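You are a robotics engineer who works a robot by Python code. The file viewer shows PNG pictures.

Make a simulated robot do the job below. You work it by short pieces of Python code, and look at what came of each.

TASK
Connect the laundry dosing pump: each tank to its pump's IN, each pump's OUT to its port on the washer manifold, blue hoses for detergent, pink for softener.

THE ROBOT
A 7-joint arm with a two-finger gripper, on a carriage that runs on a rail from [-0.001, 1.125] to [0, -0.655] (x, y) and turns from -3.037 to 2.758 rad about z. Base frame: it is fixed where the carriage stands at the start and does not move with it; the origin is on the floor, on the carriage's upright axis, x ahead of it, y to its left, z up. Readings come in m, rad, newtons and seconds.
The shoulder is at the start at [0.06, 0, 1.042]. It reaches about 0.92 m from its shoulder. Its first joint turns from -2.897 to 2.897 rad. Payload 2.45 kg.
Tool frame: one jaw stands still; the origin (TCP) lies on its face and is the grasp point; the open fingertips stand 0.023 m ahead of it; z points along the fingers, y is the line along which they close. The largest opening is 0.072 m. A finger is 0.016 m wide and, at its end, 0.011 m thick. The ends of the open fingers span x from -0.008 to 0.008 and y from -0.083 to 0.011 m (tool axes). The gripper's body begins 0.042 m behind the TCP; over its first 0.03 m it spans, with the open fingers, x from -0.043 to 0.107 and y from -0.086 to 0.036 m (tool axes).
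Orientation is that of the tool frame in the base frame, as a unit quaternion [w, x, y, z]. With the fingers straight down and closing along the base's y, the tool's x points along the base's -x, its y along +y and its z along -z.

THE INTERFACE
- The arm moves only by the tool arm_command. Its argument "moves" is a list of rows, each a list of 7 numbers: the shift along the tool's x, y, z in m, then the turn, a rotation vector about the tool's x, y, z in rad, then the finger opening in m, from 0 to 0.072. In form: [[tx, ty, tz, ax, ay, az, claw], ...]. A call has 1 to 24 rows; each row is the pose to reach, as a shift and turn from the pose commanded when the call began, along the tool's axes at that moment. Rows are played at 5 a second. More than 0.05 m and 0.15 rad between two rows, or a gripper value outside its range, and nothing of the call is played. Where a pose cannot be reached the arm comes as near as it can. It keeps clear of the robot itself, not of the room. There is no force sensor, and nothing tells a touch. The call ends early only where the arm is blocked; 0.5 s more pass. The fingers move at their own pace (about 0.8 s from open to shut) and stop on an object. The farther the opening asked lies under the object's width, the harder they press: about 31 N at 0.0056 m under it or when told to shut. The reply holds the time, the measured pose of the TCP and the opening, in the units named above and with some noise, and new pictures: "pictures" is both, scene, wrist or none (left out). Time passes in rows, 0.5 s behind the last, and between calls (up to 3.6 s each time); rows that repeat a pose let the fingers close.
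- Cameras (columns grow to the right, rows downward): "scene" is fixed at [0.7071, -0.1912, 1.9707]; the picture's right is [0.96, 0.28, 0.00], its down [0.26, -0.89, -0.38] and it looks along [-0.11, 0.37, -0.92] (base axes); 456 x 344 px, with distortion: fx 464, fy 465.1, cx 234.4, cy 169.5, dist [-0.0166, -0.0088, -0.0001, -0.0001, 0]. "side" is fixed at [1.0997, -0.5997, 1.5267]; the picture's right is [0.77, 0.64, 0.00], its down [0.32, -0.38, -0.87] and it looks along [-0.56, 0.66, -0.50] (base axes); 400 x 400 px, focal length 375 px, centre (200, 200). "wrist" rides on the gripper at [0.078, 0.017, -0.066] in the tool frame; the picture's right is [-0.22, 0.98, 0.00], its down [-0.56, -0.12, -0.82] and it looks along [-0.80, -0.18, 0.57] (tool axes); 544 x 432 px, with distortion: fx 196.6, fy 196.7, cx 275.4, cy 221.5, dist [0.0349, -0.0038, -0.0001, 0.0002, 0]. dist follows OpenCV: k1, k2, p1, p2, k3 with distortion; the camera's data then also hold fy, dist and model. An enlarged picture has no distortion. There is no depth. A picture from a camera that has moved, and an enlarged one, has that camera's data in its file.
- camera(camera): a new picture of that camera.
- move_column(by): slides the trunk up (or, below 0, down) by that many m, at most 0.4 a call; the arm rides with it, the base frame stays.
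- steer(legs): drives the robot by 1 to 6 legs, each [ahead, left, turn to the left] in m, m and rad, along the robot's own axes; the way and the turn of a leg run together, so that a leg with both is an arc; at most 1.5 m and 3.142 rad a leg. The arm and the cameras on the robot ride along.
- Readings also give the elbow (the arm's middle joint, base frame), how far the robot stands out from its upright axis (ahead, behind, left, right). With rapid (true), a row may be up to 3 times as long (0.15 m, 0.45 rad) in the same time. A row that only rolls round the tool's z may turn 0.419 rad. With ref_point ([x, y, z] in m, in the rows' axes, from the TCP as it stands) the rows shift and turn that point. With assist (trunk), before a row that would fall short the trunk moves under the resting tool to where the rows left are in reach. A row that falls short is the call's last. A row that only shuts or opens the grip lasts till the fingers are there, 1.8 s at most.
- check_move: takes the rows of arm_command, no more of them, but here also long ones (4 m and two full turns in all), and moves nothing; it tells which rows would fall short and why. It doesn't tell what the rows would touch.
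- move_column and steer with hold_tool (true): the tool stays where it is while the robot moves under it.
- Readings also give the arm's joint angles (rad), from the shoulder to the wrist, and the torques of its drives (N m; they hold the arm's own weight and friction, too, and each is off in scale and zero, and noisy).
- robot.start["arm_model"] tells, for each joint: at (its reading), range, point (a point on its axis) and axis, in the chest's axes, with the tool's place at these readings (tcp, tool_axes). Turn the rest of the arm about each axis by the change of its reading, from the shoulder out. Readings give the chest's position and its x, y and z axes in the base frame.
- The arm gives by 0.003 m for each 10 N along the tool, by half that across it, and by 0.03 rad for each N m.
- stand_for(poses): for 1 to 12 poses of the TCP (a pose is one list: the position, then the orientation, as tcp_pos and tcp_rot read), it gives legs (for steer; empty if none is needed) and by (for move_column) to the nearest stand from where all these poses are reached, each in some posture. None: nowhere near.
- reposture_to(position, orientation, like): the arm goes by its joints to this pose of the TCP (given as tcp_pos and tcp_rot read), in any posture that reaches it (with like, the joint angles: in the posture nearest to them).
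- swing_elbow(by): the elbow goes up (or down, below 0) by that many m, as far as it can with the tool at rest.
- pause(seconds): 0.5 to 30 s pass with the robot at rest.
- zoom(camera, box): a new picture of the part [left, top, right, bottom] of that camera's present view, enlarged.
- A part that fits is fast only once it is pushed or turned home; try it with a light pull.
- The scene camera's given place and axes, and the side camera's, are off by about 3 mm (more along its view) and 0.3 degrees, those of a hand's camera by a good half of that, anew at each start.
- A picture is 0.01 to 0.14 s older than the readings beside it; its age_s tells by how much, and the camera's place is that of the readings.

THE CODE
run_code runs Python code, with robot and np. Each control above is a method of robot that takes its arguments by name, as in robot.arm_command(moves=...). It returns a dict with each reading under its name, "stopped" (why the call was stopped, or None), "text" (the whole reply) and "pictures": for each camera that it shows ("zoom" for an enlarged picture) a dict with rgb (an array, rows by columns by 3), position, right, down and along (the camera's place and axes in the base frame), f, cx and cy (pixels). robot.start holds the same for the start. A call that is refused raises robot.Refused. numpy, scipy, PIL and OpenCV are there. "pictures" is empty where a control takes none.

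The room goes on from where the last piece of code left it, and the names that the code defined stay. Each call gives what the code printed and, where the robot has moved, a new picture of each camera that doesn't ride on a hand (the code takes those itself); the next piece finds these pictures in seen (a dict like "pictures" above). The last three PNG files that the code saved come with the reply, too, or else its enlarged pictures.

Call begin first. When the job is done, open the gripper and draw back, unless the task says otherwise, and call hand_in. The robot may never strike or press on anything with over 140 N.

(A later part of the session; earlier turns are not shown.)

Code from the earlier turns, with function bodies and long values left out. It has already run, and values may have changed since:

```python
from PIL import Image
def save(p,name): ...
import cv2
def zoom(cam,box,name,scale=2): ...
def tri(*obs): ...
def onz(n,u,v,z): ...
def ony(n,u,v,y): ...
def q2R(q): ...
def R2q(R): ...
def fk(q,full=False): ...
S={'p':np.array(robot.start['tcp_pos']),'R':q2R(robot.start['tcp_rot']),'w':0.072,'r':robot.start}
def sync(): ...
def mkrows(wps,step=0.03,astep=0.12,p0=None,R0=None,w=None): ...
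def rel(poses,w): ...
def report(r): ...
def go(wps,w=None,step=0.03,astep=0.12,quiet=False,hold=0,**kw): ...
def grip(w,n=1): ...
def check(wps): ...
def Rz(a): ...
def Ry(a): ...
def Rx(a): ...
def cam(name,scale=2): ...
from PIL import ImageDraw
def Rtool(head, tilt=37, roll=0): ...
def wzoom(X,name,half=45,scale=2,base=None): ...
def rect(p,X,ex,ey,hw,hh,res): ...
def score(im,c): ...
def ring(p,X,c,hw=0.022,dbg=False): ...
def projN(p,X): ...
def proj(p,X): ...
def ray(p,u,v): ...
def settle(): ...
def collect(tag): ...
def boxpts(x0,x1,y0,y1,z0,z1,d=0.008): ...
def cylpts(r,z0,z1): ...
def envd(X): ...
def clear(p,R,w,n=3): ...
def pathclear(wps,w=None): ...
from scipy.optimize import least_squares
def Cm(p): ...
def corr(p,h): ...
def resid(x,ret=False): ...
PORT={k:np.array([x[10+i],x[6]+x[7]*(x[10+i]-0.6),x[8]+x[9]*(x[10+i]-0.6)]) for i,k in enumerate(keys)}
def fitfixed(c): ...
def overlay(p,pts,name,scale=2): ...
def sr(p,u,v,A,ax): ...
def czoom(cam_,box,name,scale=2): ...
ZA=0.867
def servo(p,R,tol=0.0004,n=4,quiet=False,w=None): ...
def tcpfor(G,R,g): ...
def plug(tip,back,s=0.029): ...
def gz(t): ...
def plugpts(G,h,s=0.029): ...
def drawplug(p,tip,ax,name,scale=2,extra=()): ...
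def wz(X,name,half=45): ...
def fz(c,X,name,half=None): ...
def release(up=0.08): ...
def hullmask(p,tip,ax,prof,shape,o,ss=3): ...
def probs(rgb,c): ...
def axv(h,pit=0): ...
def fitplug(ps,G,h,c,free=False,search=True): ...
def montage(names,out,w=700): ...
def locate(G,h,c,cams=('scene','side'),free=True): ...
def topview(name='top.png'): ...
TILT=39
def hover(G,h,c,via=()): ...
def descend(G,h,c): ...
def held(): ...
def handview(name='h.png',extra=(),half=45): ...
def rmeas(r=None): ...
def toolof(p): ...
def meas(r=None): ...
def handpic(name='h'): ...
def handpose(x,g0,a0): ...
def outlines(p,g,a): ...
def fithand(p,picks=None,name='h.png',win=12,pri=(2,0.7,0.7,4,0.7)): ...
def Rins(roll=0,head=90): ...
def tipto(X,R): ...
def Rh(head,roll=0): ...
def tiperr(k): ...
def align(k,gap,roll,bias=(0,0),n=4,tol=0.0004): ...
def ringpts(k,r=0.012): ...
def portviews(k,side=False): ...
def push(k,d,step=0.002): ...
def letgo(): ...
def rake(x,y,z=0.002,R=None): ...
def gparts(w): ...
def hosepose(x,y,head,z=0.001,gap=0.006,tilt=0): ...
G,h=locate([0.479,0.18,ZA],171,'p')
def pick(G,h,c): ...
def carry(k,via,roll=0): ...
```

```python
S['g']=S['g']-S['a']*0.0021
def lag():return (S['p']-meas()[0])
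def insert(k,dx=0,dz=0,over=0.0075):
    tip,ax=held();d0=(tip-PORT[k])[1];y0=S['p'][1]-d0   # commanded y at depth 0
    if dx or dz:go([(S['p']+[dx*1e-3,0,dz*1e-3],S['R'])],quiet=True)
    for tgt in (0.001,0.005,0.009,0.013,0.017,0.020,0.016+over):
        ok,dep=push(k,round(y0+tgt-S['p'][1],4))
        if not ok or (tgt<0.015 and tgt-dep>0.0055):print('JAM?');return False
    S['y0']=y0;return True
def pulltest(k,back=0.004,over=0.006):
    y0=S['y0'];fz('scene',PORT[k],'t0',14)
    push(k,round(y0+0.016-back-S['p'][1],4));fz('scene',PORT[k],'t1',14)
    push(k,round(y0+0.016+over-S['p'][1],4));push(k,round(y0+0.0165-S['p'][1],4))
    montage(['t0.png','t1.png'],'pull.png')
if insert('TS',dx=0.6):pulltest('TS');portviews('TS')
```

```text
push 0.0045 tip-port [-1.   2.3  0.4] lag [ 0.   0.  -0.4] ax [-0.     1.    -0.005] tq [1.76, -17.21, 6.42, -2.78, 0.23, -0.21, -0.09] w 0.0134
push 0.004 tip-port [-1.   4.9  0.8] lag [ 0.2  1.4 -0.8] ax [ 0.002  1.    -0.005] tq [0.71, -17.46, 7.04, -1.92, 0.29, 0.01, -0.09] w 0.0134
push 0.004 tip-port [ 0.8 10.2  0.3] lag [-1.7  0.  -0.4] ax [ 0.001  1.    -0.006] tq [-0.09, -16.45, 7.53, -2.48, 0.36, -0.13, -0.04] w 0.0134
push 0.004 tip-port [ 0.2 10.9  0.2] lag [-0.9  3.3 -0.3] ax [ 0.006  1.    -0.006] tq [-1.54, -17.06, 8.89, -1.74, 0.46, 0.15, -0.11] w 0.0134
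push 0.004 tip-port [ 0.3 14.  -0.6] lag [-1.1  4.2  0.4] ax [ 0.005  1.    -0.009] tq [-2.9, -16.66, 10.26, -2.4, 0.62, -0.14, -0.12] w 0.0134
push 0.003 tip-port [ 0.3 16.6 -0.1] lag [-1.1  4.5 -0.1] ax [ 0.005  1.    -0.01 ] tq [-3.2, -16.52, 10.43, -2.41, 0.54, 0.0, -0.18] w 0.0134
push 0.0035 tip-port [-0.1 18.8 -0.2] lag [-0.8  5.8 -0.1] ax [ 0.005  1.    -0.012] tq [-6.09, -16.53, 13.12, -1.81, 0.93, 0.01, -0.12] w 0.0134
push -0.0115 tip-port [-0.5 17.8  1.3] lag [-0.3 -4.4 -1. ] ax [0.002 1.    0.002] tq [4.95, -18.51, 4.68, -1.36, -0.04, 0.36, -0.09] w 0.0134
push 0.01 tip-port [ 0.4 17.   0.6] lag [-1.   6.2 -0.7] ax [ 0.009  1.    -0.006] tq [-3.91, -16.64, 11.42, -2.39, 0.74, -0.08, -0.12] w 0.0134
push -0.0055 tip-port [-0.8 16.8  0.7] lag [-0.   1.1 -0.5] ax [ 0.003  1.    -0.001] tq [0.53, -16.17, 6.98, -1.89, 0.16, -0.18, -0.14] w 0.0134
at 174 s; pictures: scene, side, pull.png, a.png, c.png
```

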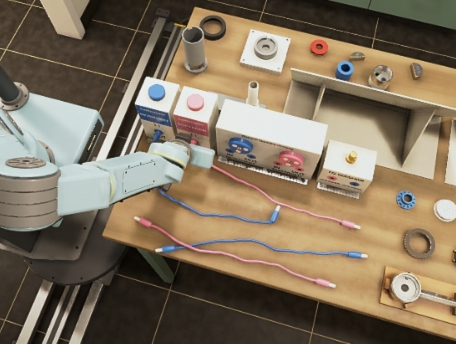

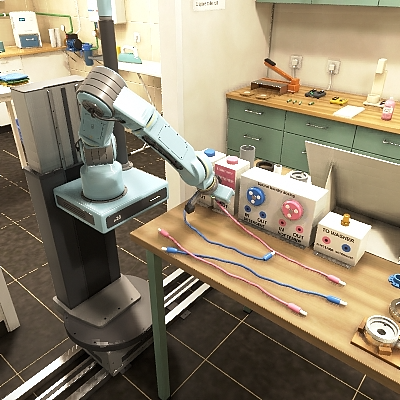

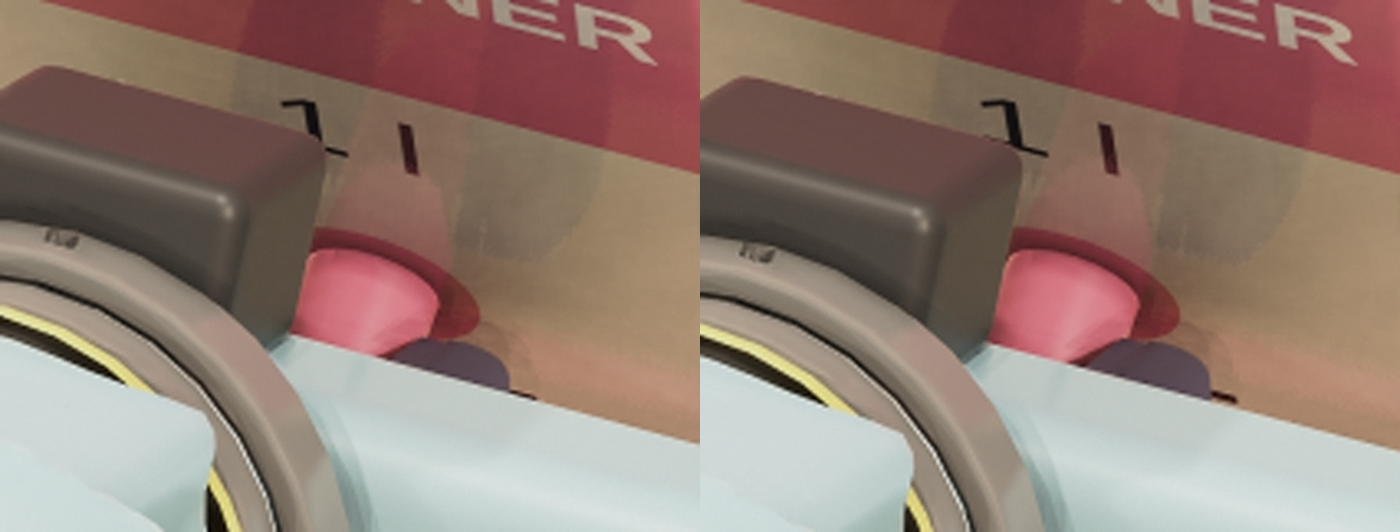

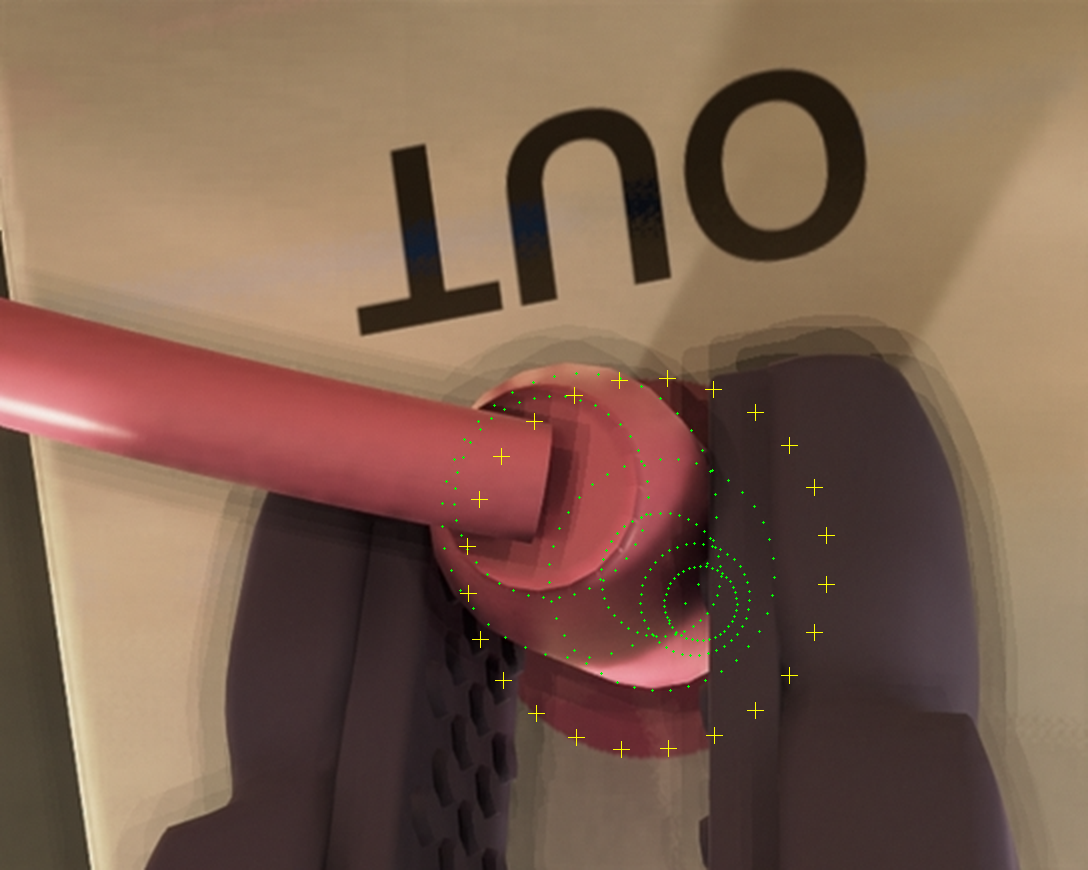

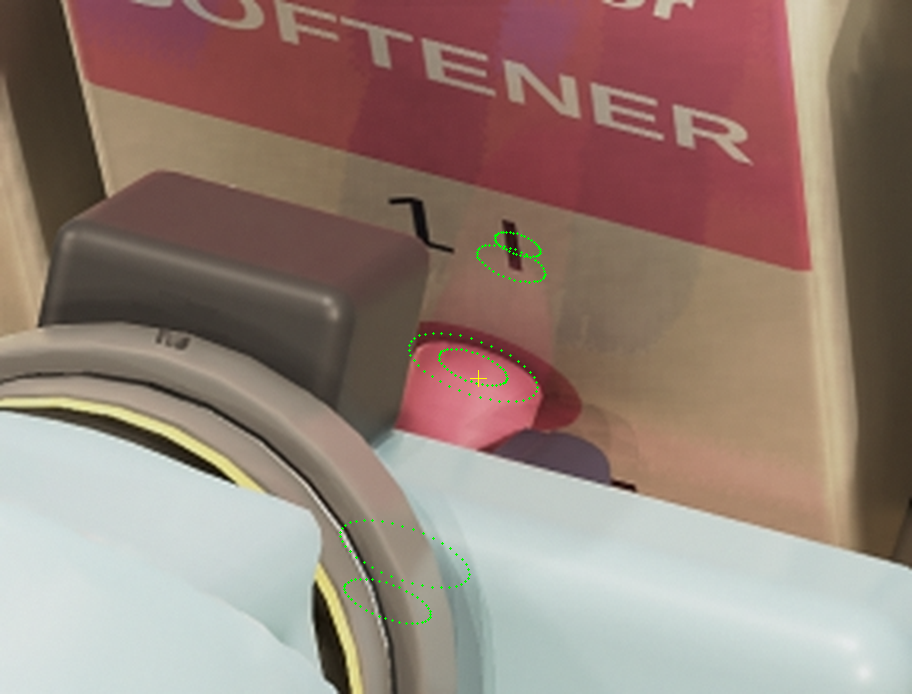

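```python
def park():
    p=S['p'];wps=[([p[0]-0.3*(p[0]-0.36),min(p[1],0.1),1.05],Rtool(90,15)),([0.36,0.0,1.1],Rtool(90,0))]
    print(pathclear(wps));return go(wps,step=0.04)
letgo();park();topview();czoom('side',[160,160,370,330],'b');
```

```text
width 0.0256 None
t 176.9 tcp [0.4603 0.2062 1.0005] err mm [ 2.2622 -0.3781  1.0857] rot [-0.002 -0.001 -0.004] w 0.0256 q [0.84, 0.691, 1.11, 2.182, -0.054, 0.593, -1.676] stop None
(65.3, 'fmov', 'tank')
t 179.0 tcp [0.3624 0.0001 1.0999] err mm [ 2.4  0.1 -0.1] rot [-0.003  0.    -0.003] w 0.0256 q [1.332, -0.003, 1.005, 2.225, -0.288, 1.073, -2.183] stop None
at 179 s; pictures: scene, side, top.png, b.png
```

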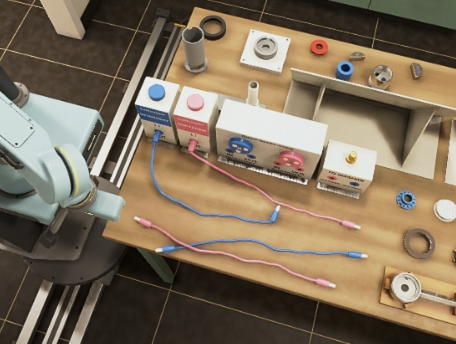

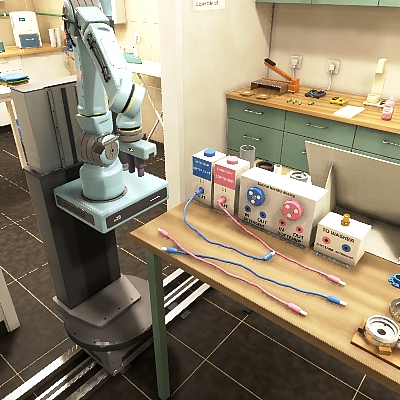

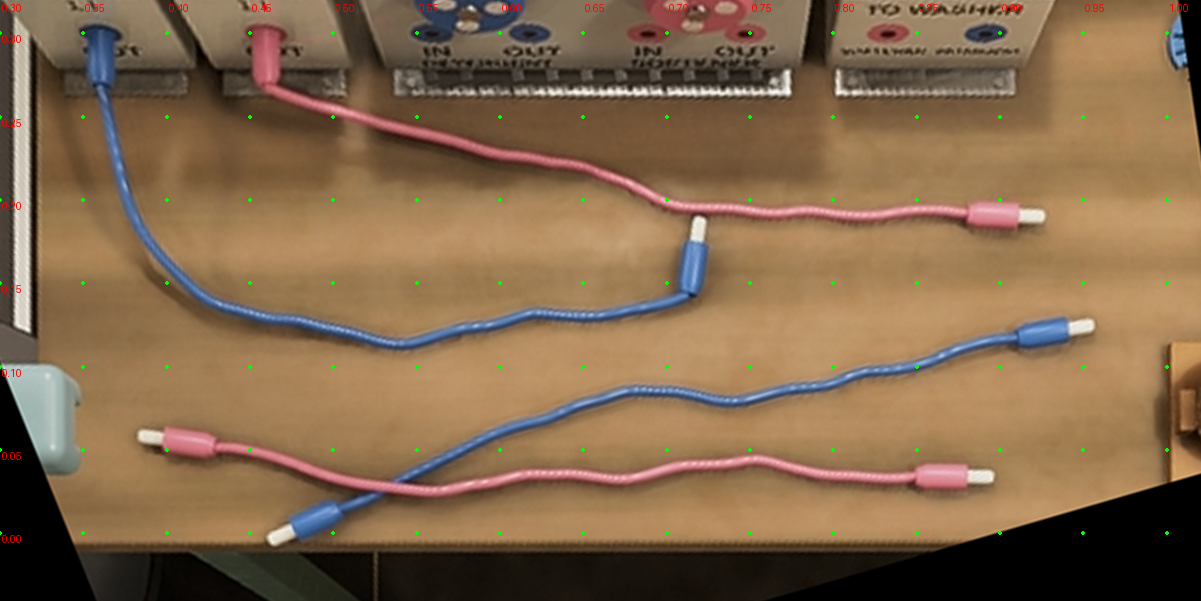

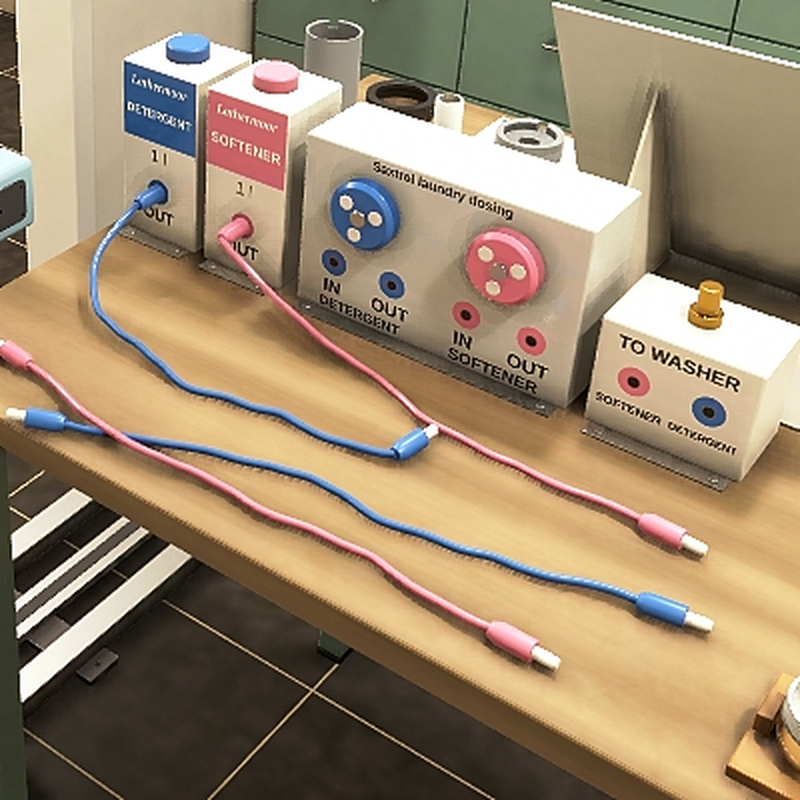

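```python
import functools
_fh=fithand
fithand=functools.partial(_fh,pri=(2,0.3,0.5,4,0.5))
G,h=locate([0.716,0.161,ZA],84,'b')
o=hover(G,h,'b',via=[([0.6,0.08,1.02],Rtool(90,25))])
```

```text
plug [0.7153 0.1599 0.8666] head 81.2 pitch 0.6 score 460
clear (16.1, 'ffix', 'table') [(10.1, 'cam', 'table'), (42.8, 'body', 'table'), (63.5, 'flange', 'table')]
every row is in reach
t 182.7 tcp [0.703  0.1476 0.9125] err mm [-0.287  -0.2893 -0.9921] rot [-0.005 -0.001  0.005] w 0.0276 q [0.534, 1.157, 0.874, 1.3, -0.396, 0.972, -1.691] stop None
plug [0.7144 0.1597 0.867 ] head 81.2 pitch 0 score 436
at 183 s; pictures: scene, side, loc.png, a.png
```

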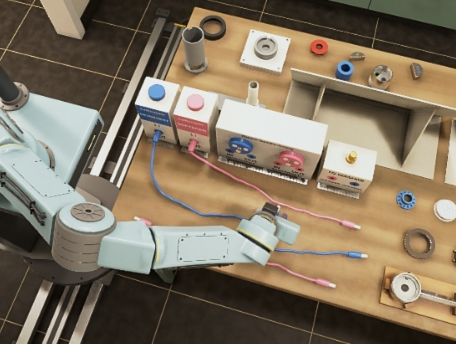

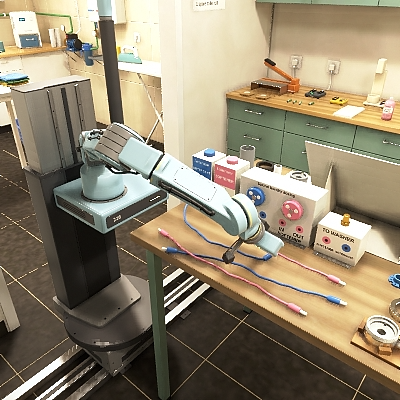

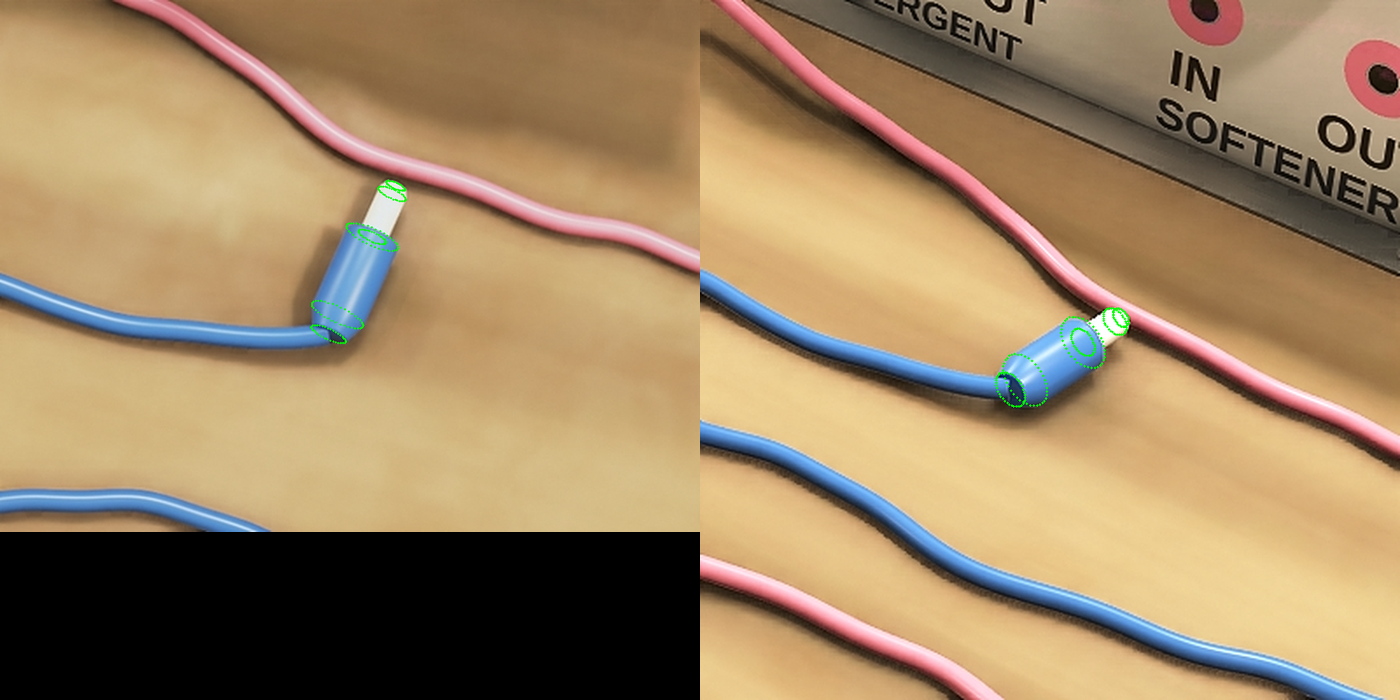

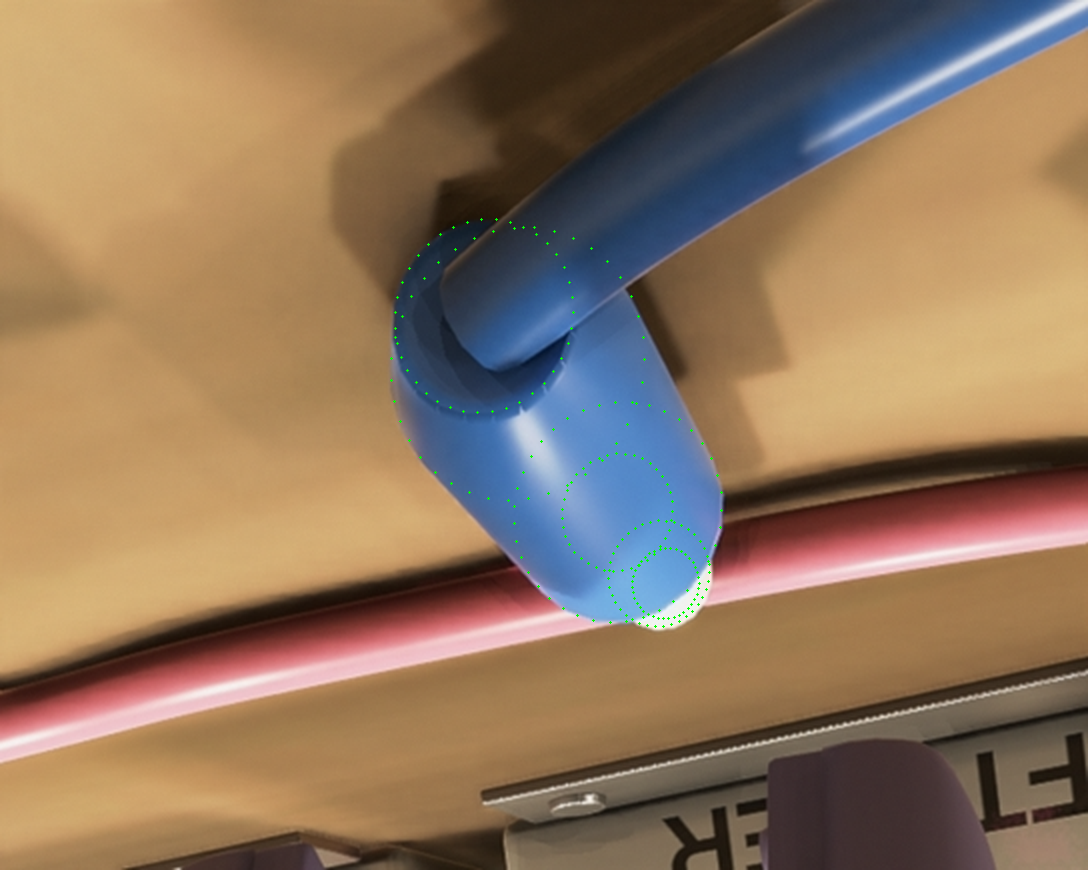

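```python
import inspect
def fithand(p,name='h.png',win=12,pri=(2,0.3,0.5,4,0.5),hose=None):
    hose=S.get('hose',-140) if hose is None else hose
    g0,a0=S['g'].copy(),S['a'].copy();x=np.zeros(5)
    f=cv2.GaussianBlur(np.log(p['rgb'].astype('f4')+12),(0,0),0.8)
    for it in range(3):
        pts=[];hs=outlines(p,*handpose(x,g0,a0))
        for k,hl in enumerate(hs):
            c=hl[:,0];c=np.r_[c,c[:1]];L=np.r_[0,np.cumsum(np.linalg.norm(np.diff(c,axis=0),axis=1))];ss=np.arange(0,L[-1],5)
            q=np.c_[np.interp(ss,L,c[:,0]),np.interp(ss,L,c[:,1])];cen=hs[1][:,0].mean(0)
            for i in range(len(q)):
                tg=q[(i+1)%len(q)]-q[i-1];n=np.array([tg[1],-tg[0]]);n/=np.linalg.norm(n)
                if n@(q[i]-q.mean(0))<0:n=-n
                ang=np.degrees(np.arctan2(*(q[i]-cen)[::-1]))
                if q[i][0]>349 or abs((ang-hose+180)%360-180)<48 or (k==1 and abs(abs(ang)-180)<45):continue
                wn=win if it==0 else 5;d=np.arange(-wn,wn+.01,0.5);U=q[i]+d[:,None]*n
                pr=cv2.remap(f,U[None,:,0].astype('f4'),U[None,:,1].astype('f4'),cv2.INTER_LINEAR)[0]
                gr=np.linalg.norm(pr[2:]-pr[:-2],axis=1)*(U[1:-1,0]<351);j=gr.argmax()
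                if gr[j]>0.04 and 0<j<len(gr)-1:pts.append((k,tuple(U[j+1])))
        def res(x):
            hs=outlines(p,*handpose(x,g0,a0))
            return np.r_[[cv2.pointPolygonTest(hs[k],(float(u),float(v)),True)/1.5 for k,(u,v) in pts],x/np.array(pri)]
        def jac(x):return np.array([(res(x+e*0.05)-res(x-e*0.05))/0.1 for e in np.eye(5)]).T
        def loss(z):
            r=np.empty((3,len(z)));r[0]=np.log1p(z);r[1]=1/(1+z);r[2]=-1/(1+z)**2;r[0,-5:]=z[-5:];r[1,-5:]=1;r[2,-5:]=0;return r
        s=least_squares(res,x,jac=jac,loss=loss);x=s.x
    g,a=handpose(x,g0,a0);print('hand fit (up,fwd,lat mm; pitch,yaw deg)',x.round(2),'n',len(pts),'med',np.median(np.abs(s.fun[:-5])*1.5).round(2),'g',g,'tilt',np.degrees(np.arctan2(-a[2],a[0])).round(1),'tip',g-a*0.029)
    tp,tR=p['tool'];drawplug(p,tp+tR@(g-a*0.029),tR@a,name);im=Image.open(name);d=ImageDraw.Draw(im)
    for k,(u,v) in pts:d.ellipse([2*u-1,2*v-1,2*u+2,2*v+2],fill='red' if k==0 else 'yellow')
    im.save(name);return g,a
S['hose']=-40
print(S['r']['elbow'])
pick(G,h,'b')
```

```text
[0.4034, -0.0687, 1.1817]
t 185.8 tcp [0.7032 0.1473 0.8829] err mm [ 0.1143 -0.1188  0.24  ] rot [-0.001 -0.     0.002] w 0.0276 q [0.534, 1.208, 0.866, 1.3, -0.396, 0.932, -1.703] stop None
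servo err mm [-1.6885  0.1195  1.1102] rot [ 0.005  0.001 -0.007] cmd-off [ 1.5  0.2 -0.6] q [0.534, 1.204, 0.864, 1.304, -0.391, 0.925, -1.693]
at [-1.7994  0.1233  1.2141]
width 0.0136 None
in hand [ 0.0008 -0.007   0.0229] 39.25903298843847
t 189.1 tcp [0.7045 0.1471 0.9281] err mm [ 0.4543 -0.9156 -0.9118] rot [ 0.001  0.001 -0.001] w 0.0136 q [0.536, 1.136, 0.88, 1.293, -0.387, 0.995, -1.686] stop None
hand fit (up,fwd,lat mm; pitch,yaw deg) [ 0.73 -0.23  0.07 -0.13  0.08] n 82 med 0.61 g [ 0.0005 -0.0069  0.0222] tilt 39.4 tip [-0.0219 -0.0069  0.0406]
at 190 s; pictures: scene, side, a.png
```

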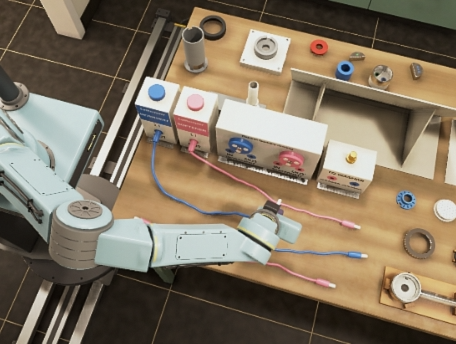

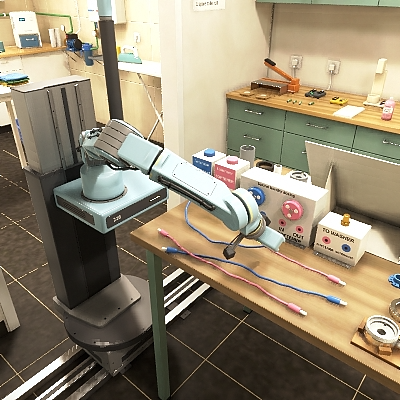

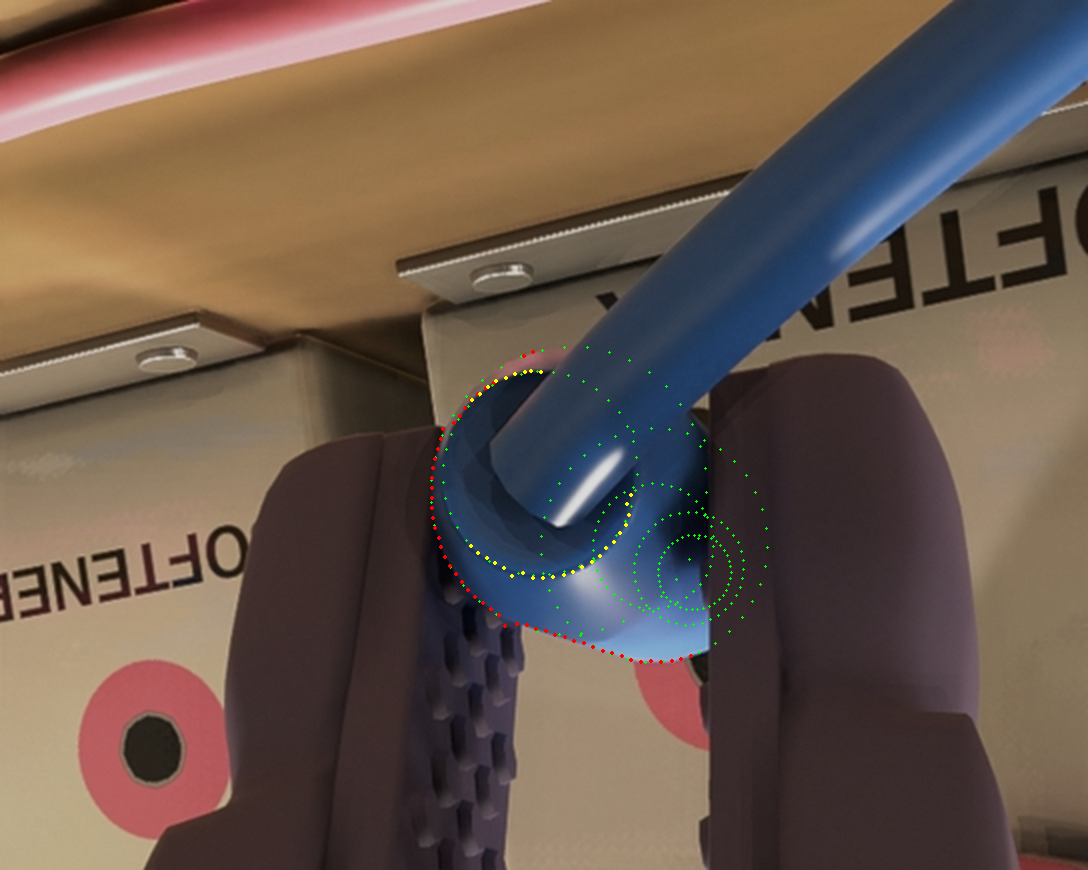

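```python
carry('DI',[([0.68,0.235,0.92],90,0),([0.58,0.245,0.92],90,0)])
czoom('side',[160,140,320,300],'b');
```

```text
clear (33.2, 'fmov', 'rb') [(5.6, 'motor', 'rb'), (5.7, 'fmov', 'rb'), (5.9, 'ffix', 'pump'), (5.9, 'fmov', 'pump'), (16.2, 'ffix', 'rb')]
every row is in reach
t 193.3 tcp [0.5586 0.2184 0.9259] err mm [ 0.5098  1.0498 -0.7463] rot [-0.006 -0.001 -0.   ] w 0.0136 q [0.632, 0.976, 0.967, 1.873, -0.29, 0.627, -1.581] stop None
hand fit (up,fwd,lat mm; pitch,yaw deg) [ 0.06 -0.11  0.07 -0.15  0.06] n 66 med 0.5 g [ 0.0005 -0.0069  0.0221] tilt 39.5 tip [-0.0218 -0.0068  0.0406]
tip-port mm [-0.64 -6.22  0.77] axis [ 0.002  1.    -0.004] q [0.604, 0.972, 0.963, 1.874, -0.281, 0.606, -1.557]
at 197 s; pictures: scene, side, a.png, c.png, b.png
```

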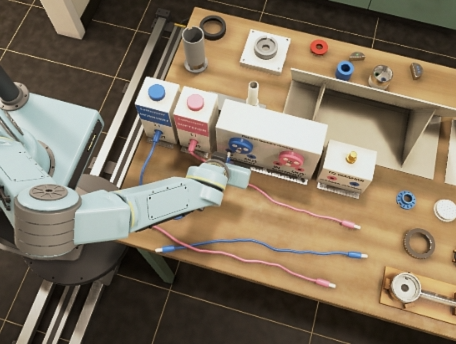

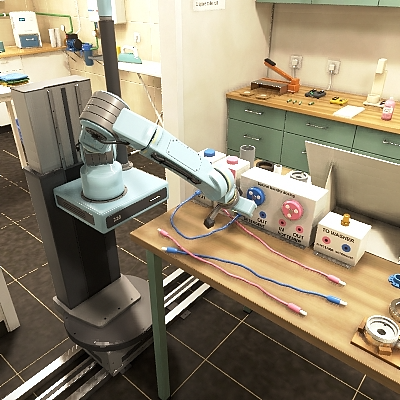

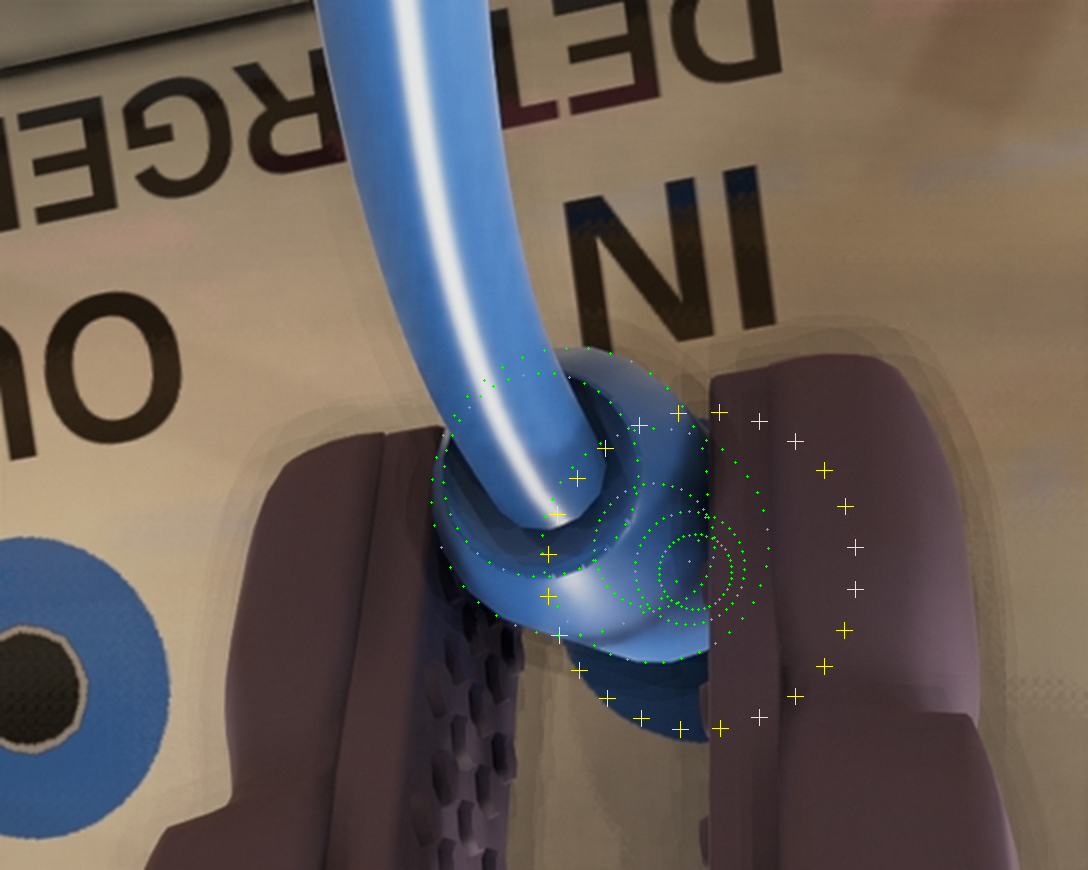

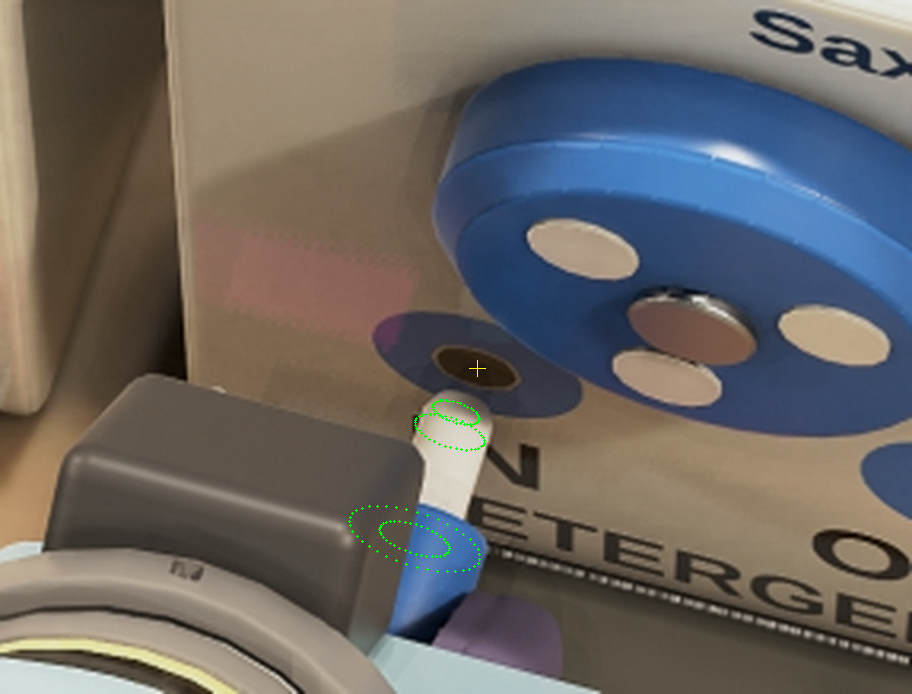

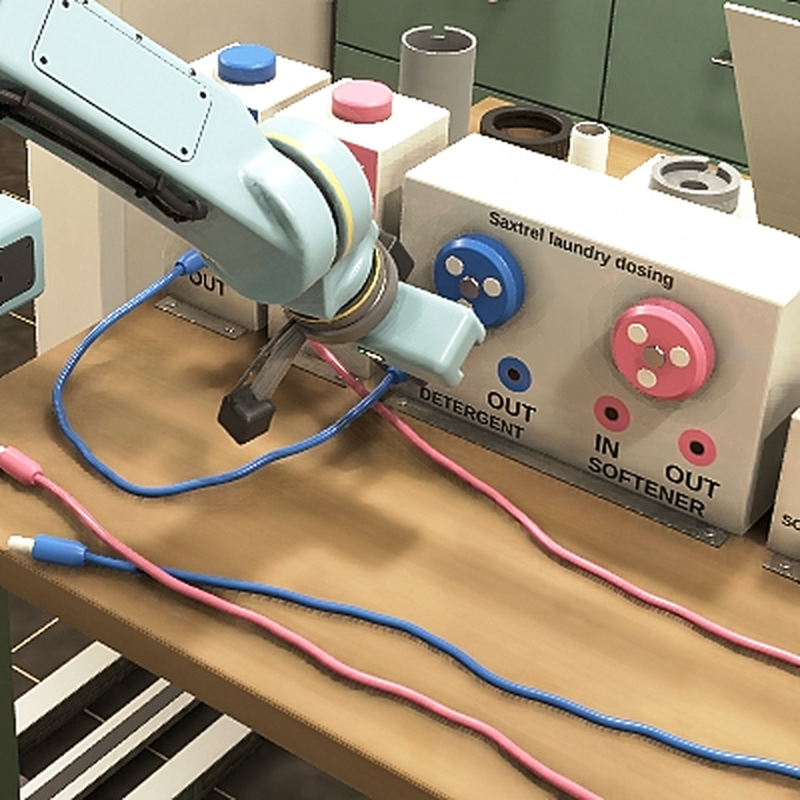

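```python
def pulltest(k,back=0.004,over=0.006):
    y0=S['y0'];handpic('t0')
    push(k,round(y0+0.016-back-S['p'][1],4));handpic('t1')
    push(k,round(y0+0.016+over-S['p'][1],4));push(k,round(y0+0.0165-S['p'][1],4))
    montage(['t0.png','t1.png'],'pull.png')
if insert('DI',dx=0.2,over=0.007):
    pulltest('DI',back=0.005,over=0.005);fz('scene',PORT['DI'],'c',25)
```

```text
push 0.0072 tip-port [-1.1  1.6  1.1] lag [ 0.3 -0.4 -1.2] ax [ 0.001  1.    -0.005] tq [1.39, -21.03, 7.77, -3.4, 0.38, -0.31, -0.04] w 0.0136
push 0.004 tip-port [-0.   4.   0.7] lag [-0.6  1.1 -0.7] ax [ 0.004  1.    -0.004] tq [0.14, -19.27, 7.79, -2.83, 0.29, -0.01, -0.12] w 0.0136
push 0.004 tip-port [ 0.5  7.9 -1. ] lag [-1.2  1.1  0.8] ax [ 0.005  1.    -0.008] tq [-0.44, -20.57, 8.42, -3.41, 0.52, -0.29, -0.03] w 0.0136
push 0.004 tip-port [-1.8  9.5 -0.5] lag [1.1 3.5 0.3] ax [ 0.004  1.    -0.009] tq [-2.11, -20.53, 9.69, -3.27, 0.69, -0.33, -0.05] w 0.0136
push 0.004 tip-port [-0.6 11.9 -0.5] lag [-0.2  5.1  0.2] ax [ 0.003  1.    -0.012] tq [-3.63, -18.95, 11.32, -3.23, 0.89, -0.66, -0.12] w 0.0136
push 0.003 tip-port [ 0.9 15.7  0.4] lag [-1.6  4.3 -0.8] ax [ 0.003  1.    -0.013] tq [-3.27, -19.83, 11.83, -3.83, 1.0, -0.62, -0.11] w 0.0136
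push 0.003 tip-port [ 0.8 15.6  0.4] lag [-1.5  7.4 -0.9] ax [ 0.004  1.    -0.015] tq [-6.28, -20.44, 13.32, -3.49, 1.32, -0.76, -0.05] w 0.0136
push -0.012 tip-port [-1.1 15.6  0.9] lag [ 0.2 -4.3 -0.6] ax [-0.001  1.     0.002] tq [6.23, -21.09, 4.82, -3.77, -0.21, 0.14, -0.06] w 0.0136
push 0.01 tip-port [-0.9 15.4  0.8] lag [ 0.2  5.7 -1. ] ax [ 0.004  1.    -0.008] tq [-3.38, -20.3, 11.5, -3.0, 1.01, -0.47, -0.09] w 0.0136
push -0.0045 tip-port [ 0.6 15.5  0.3] lag [-1.4  1.2 -0.4] ax [ 0.001  1.    -0.006] tq [0.8, -20.75, 8.49, -3.04, 0.53, -0.23, -0.02] w 0.0136
at 206 s; pictures: scene, side, pull.png, c.png
```

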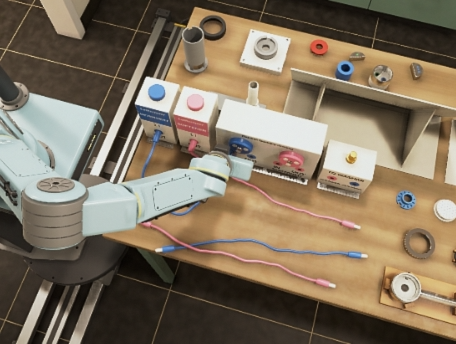

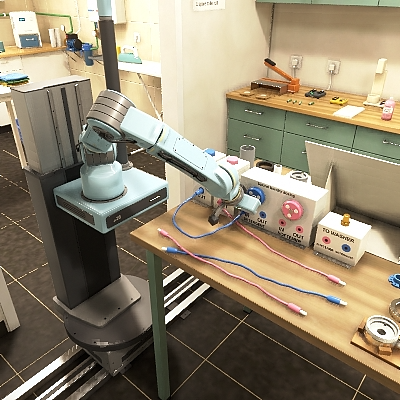

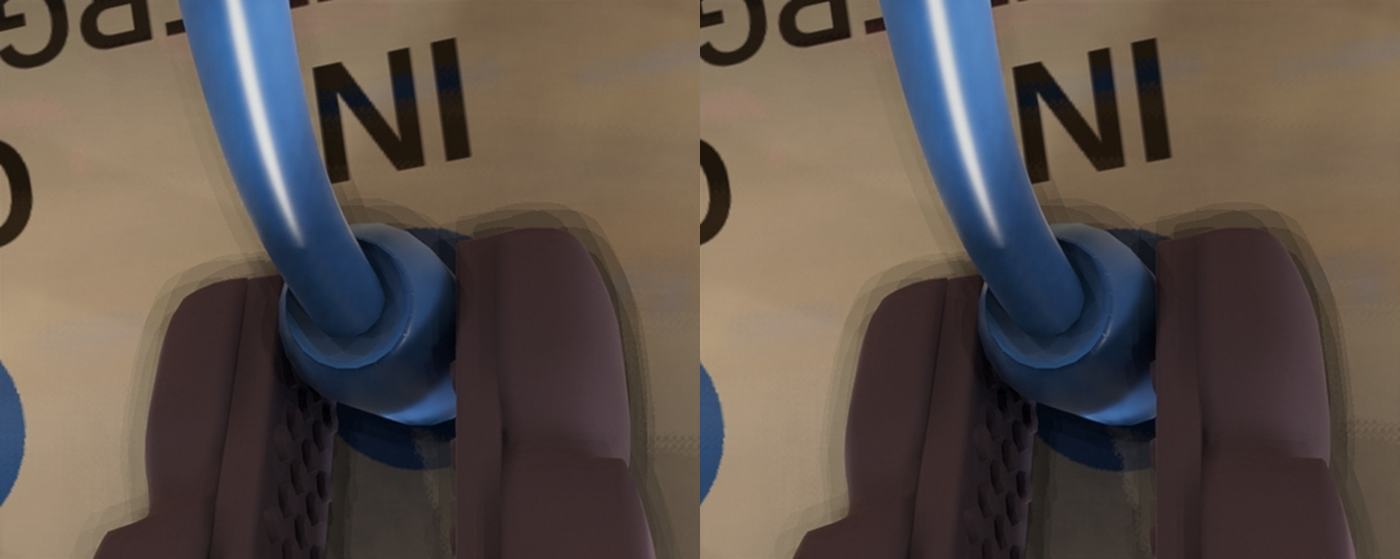

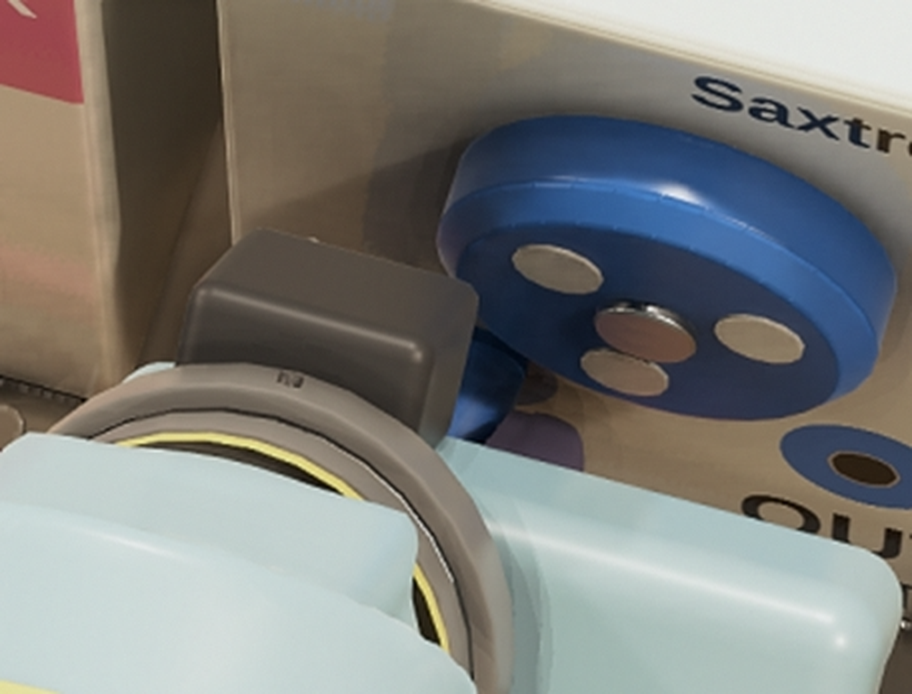

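```python
letgo();park();topview()
G,h=locate([0.898,0.191,ZA],-2,'p')
R=Rtool(h,TILT);T=tcpfor(G,R,[0,-0.009,gz(TILT)]);print(clear(T,R,0.028,5))
print('wrist dist',np.linalg.norm(T-R[:,2]*0.1816-[0.06,0.1015,1.042]))
check([([0.7,0.1,1.02],Rtool(40,30)),(T+[0,0,0.07],R),(T,R)])
```

```text
width 0.0254 None
t 209.0 tcp [0.5533 0.2032 1.0016] err mm [ 0.0336 -1.891   1.7637] rot [-0.005 -0.001  0.002] w 0.0254 q [0.723, 0.855, 1.07, 1.859, -0.276, 0.789, -1.604] stop None
(49.5, 'fmov', 'rb')
t 211.2 tcp [ 0.3591 -0.0002  1.0999] err mm [-0.9 -0.2 -0.1] rot [ 0.001 -0.001  0.   ] w 0.0254 q [1.414, -0.012, 1.072, 2.229, -0.272, 1.073, -2.208] stop None
plug [0.8966 0.191  0.8657] head -1.7 pitch 0.3 score 493
[(0.2, 'ffix', 'table'), (0.2, 'fmov', 'table'), (9.2, 'cam', 'table'), (21.8, 'wrist', 'pump'), (23.5, 'wrist', 'rp')]
wrist dist 0.7164935986141904
every row is in reach
at 211 s; pictures: scene, side, top.png, loc.png
```

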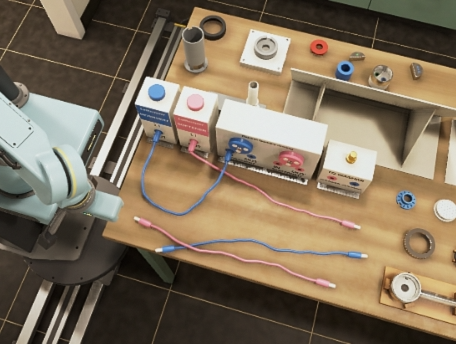

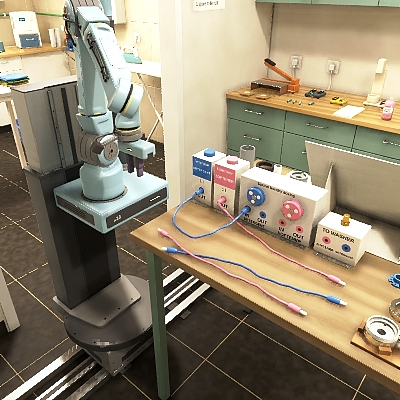

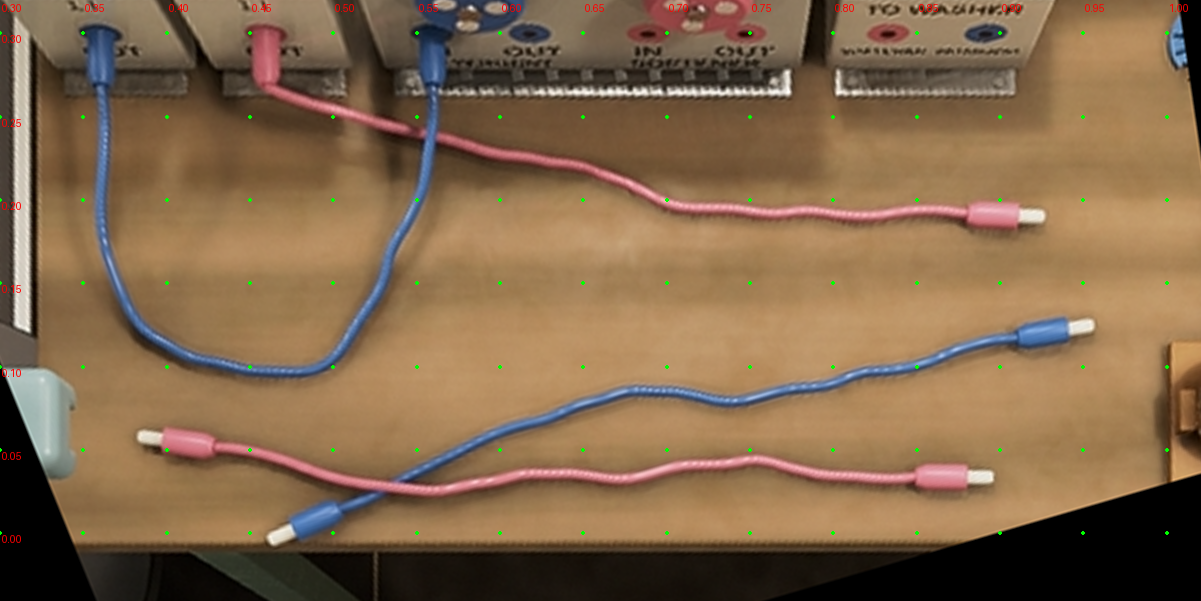

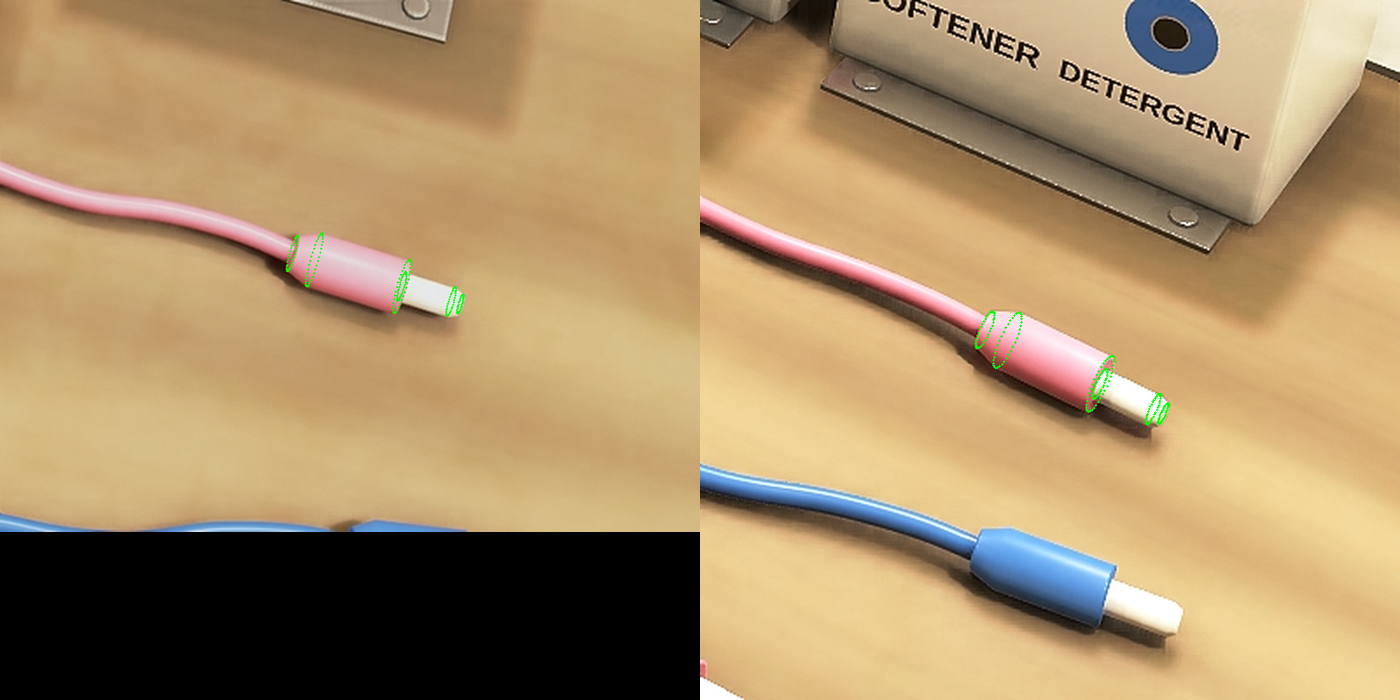

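```python
G[2]=0.8662
o=hover(G,h,'p',via=[([0.55,0.05,1.05],Rtool(70,20)),([0.75,0.12,1.0],Rtool(30,35))]);print(S['r']['elbow'])
```

```text
clear (15.7, 'ffix', 'table') [(9.7, 'cam', 'table'), (20.9, 'wrist', 'pump'), (23.4, 'wrist', 'rp')]
every row is in reach
t 216.3 tcp [0.882  0.2016 0.9128] err mm [-1.19    0.2423 -0.3089] rot [-0.003  0.002 -0.003] w 0.0276 q [-0.169, 1.262, -0.08, 0.656, -0.265, 0.649, 0.099] stop None
plug [0.8917 0.1917 0.867 ] head -2.7 pitch 0 score 416
[0.4545, 0.1643, 1.1297]
at 217 s; pictures: scene, side, a.png
```

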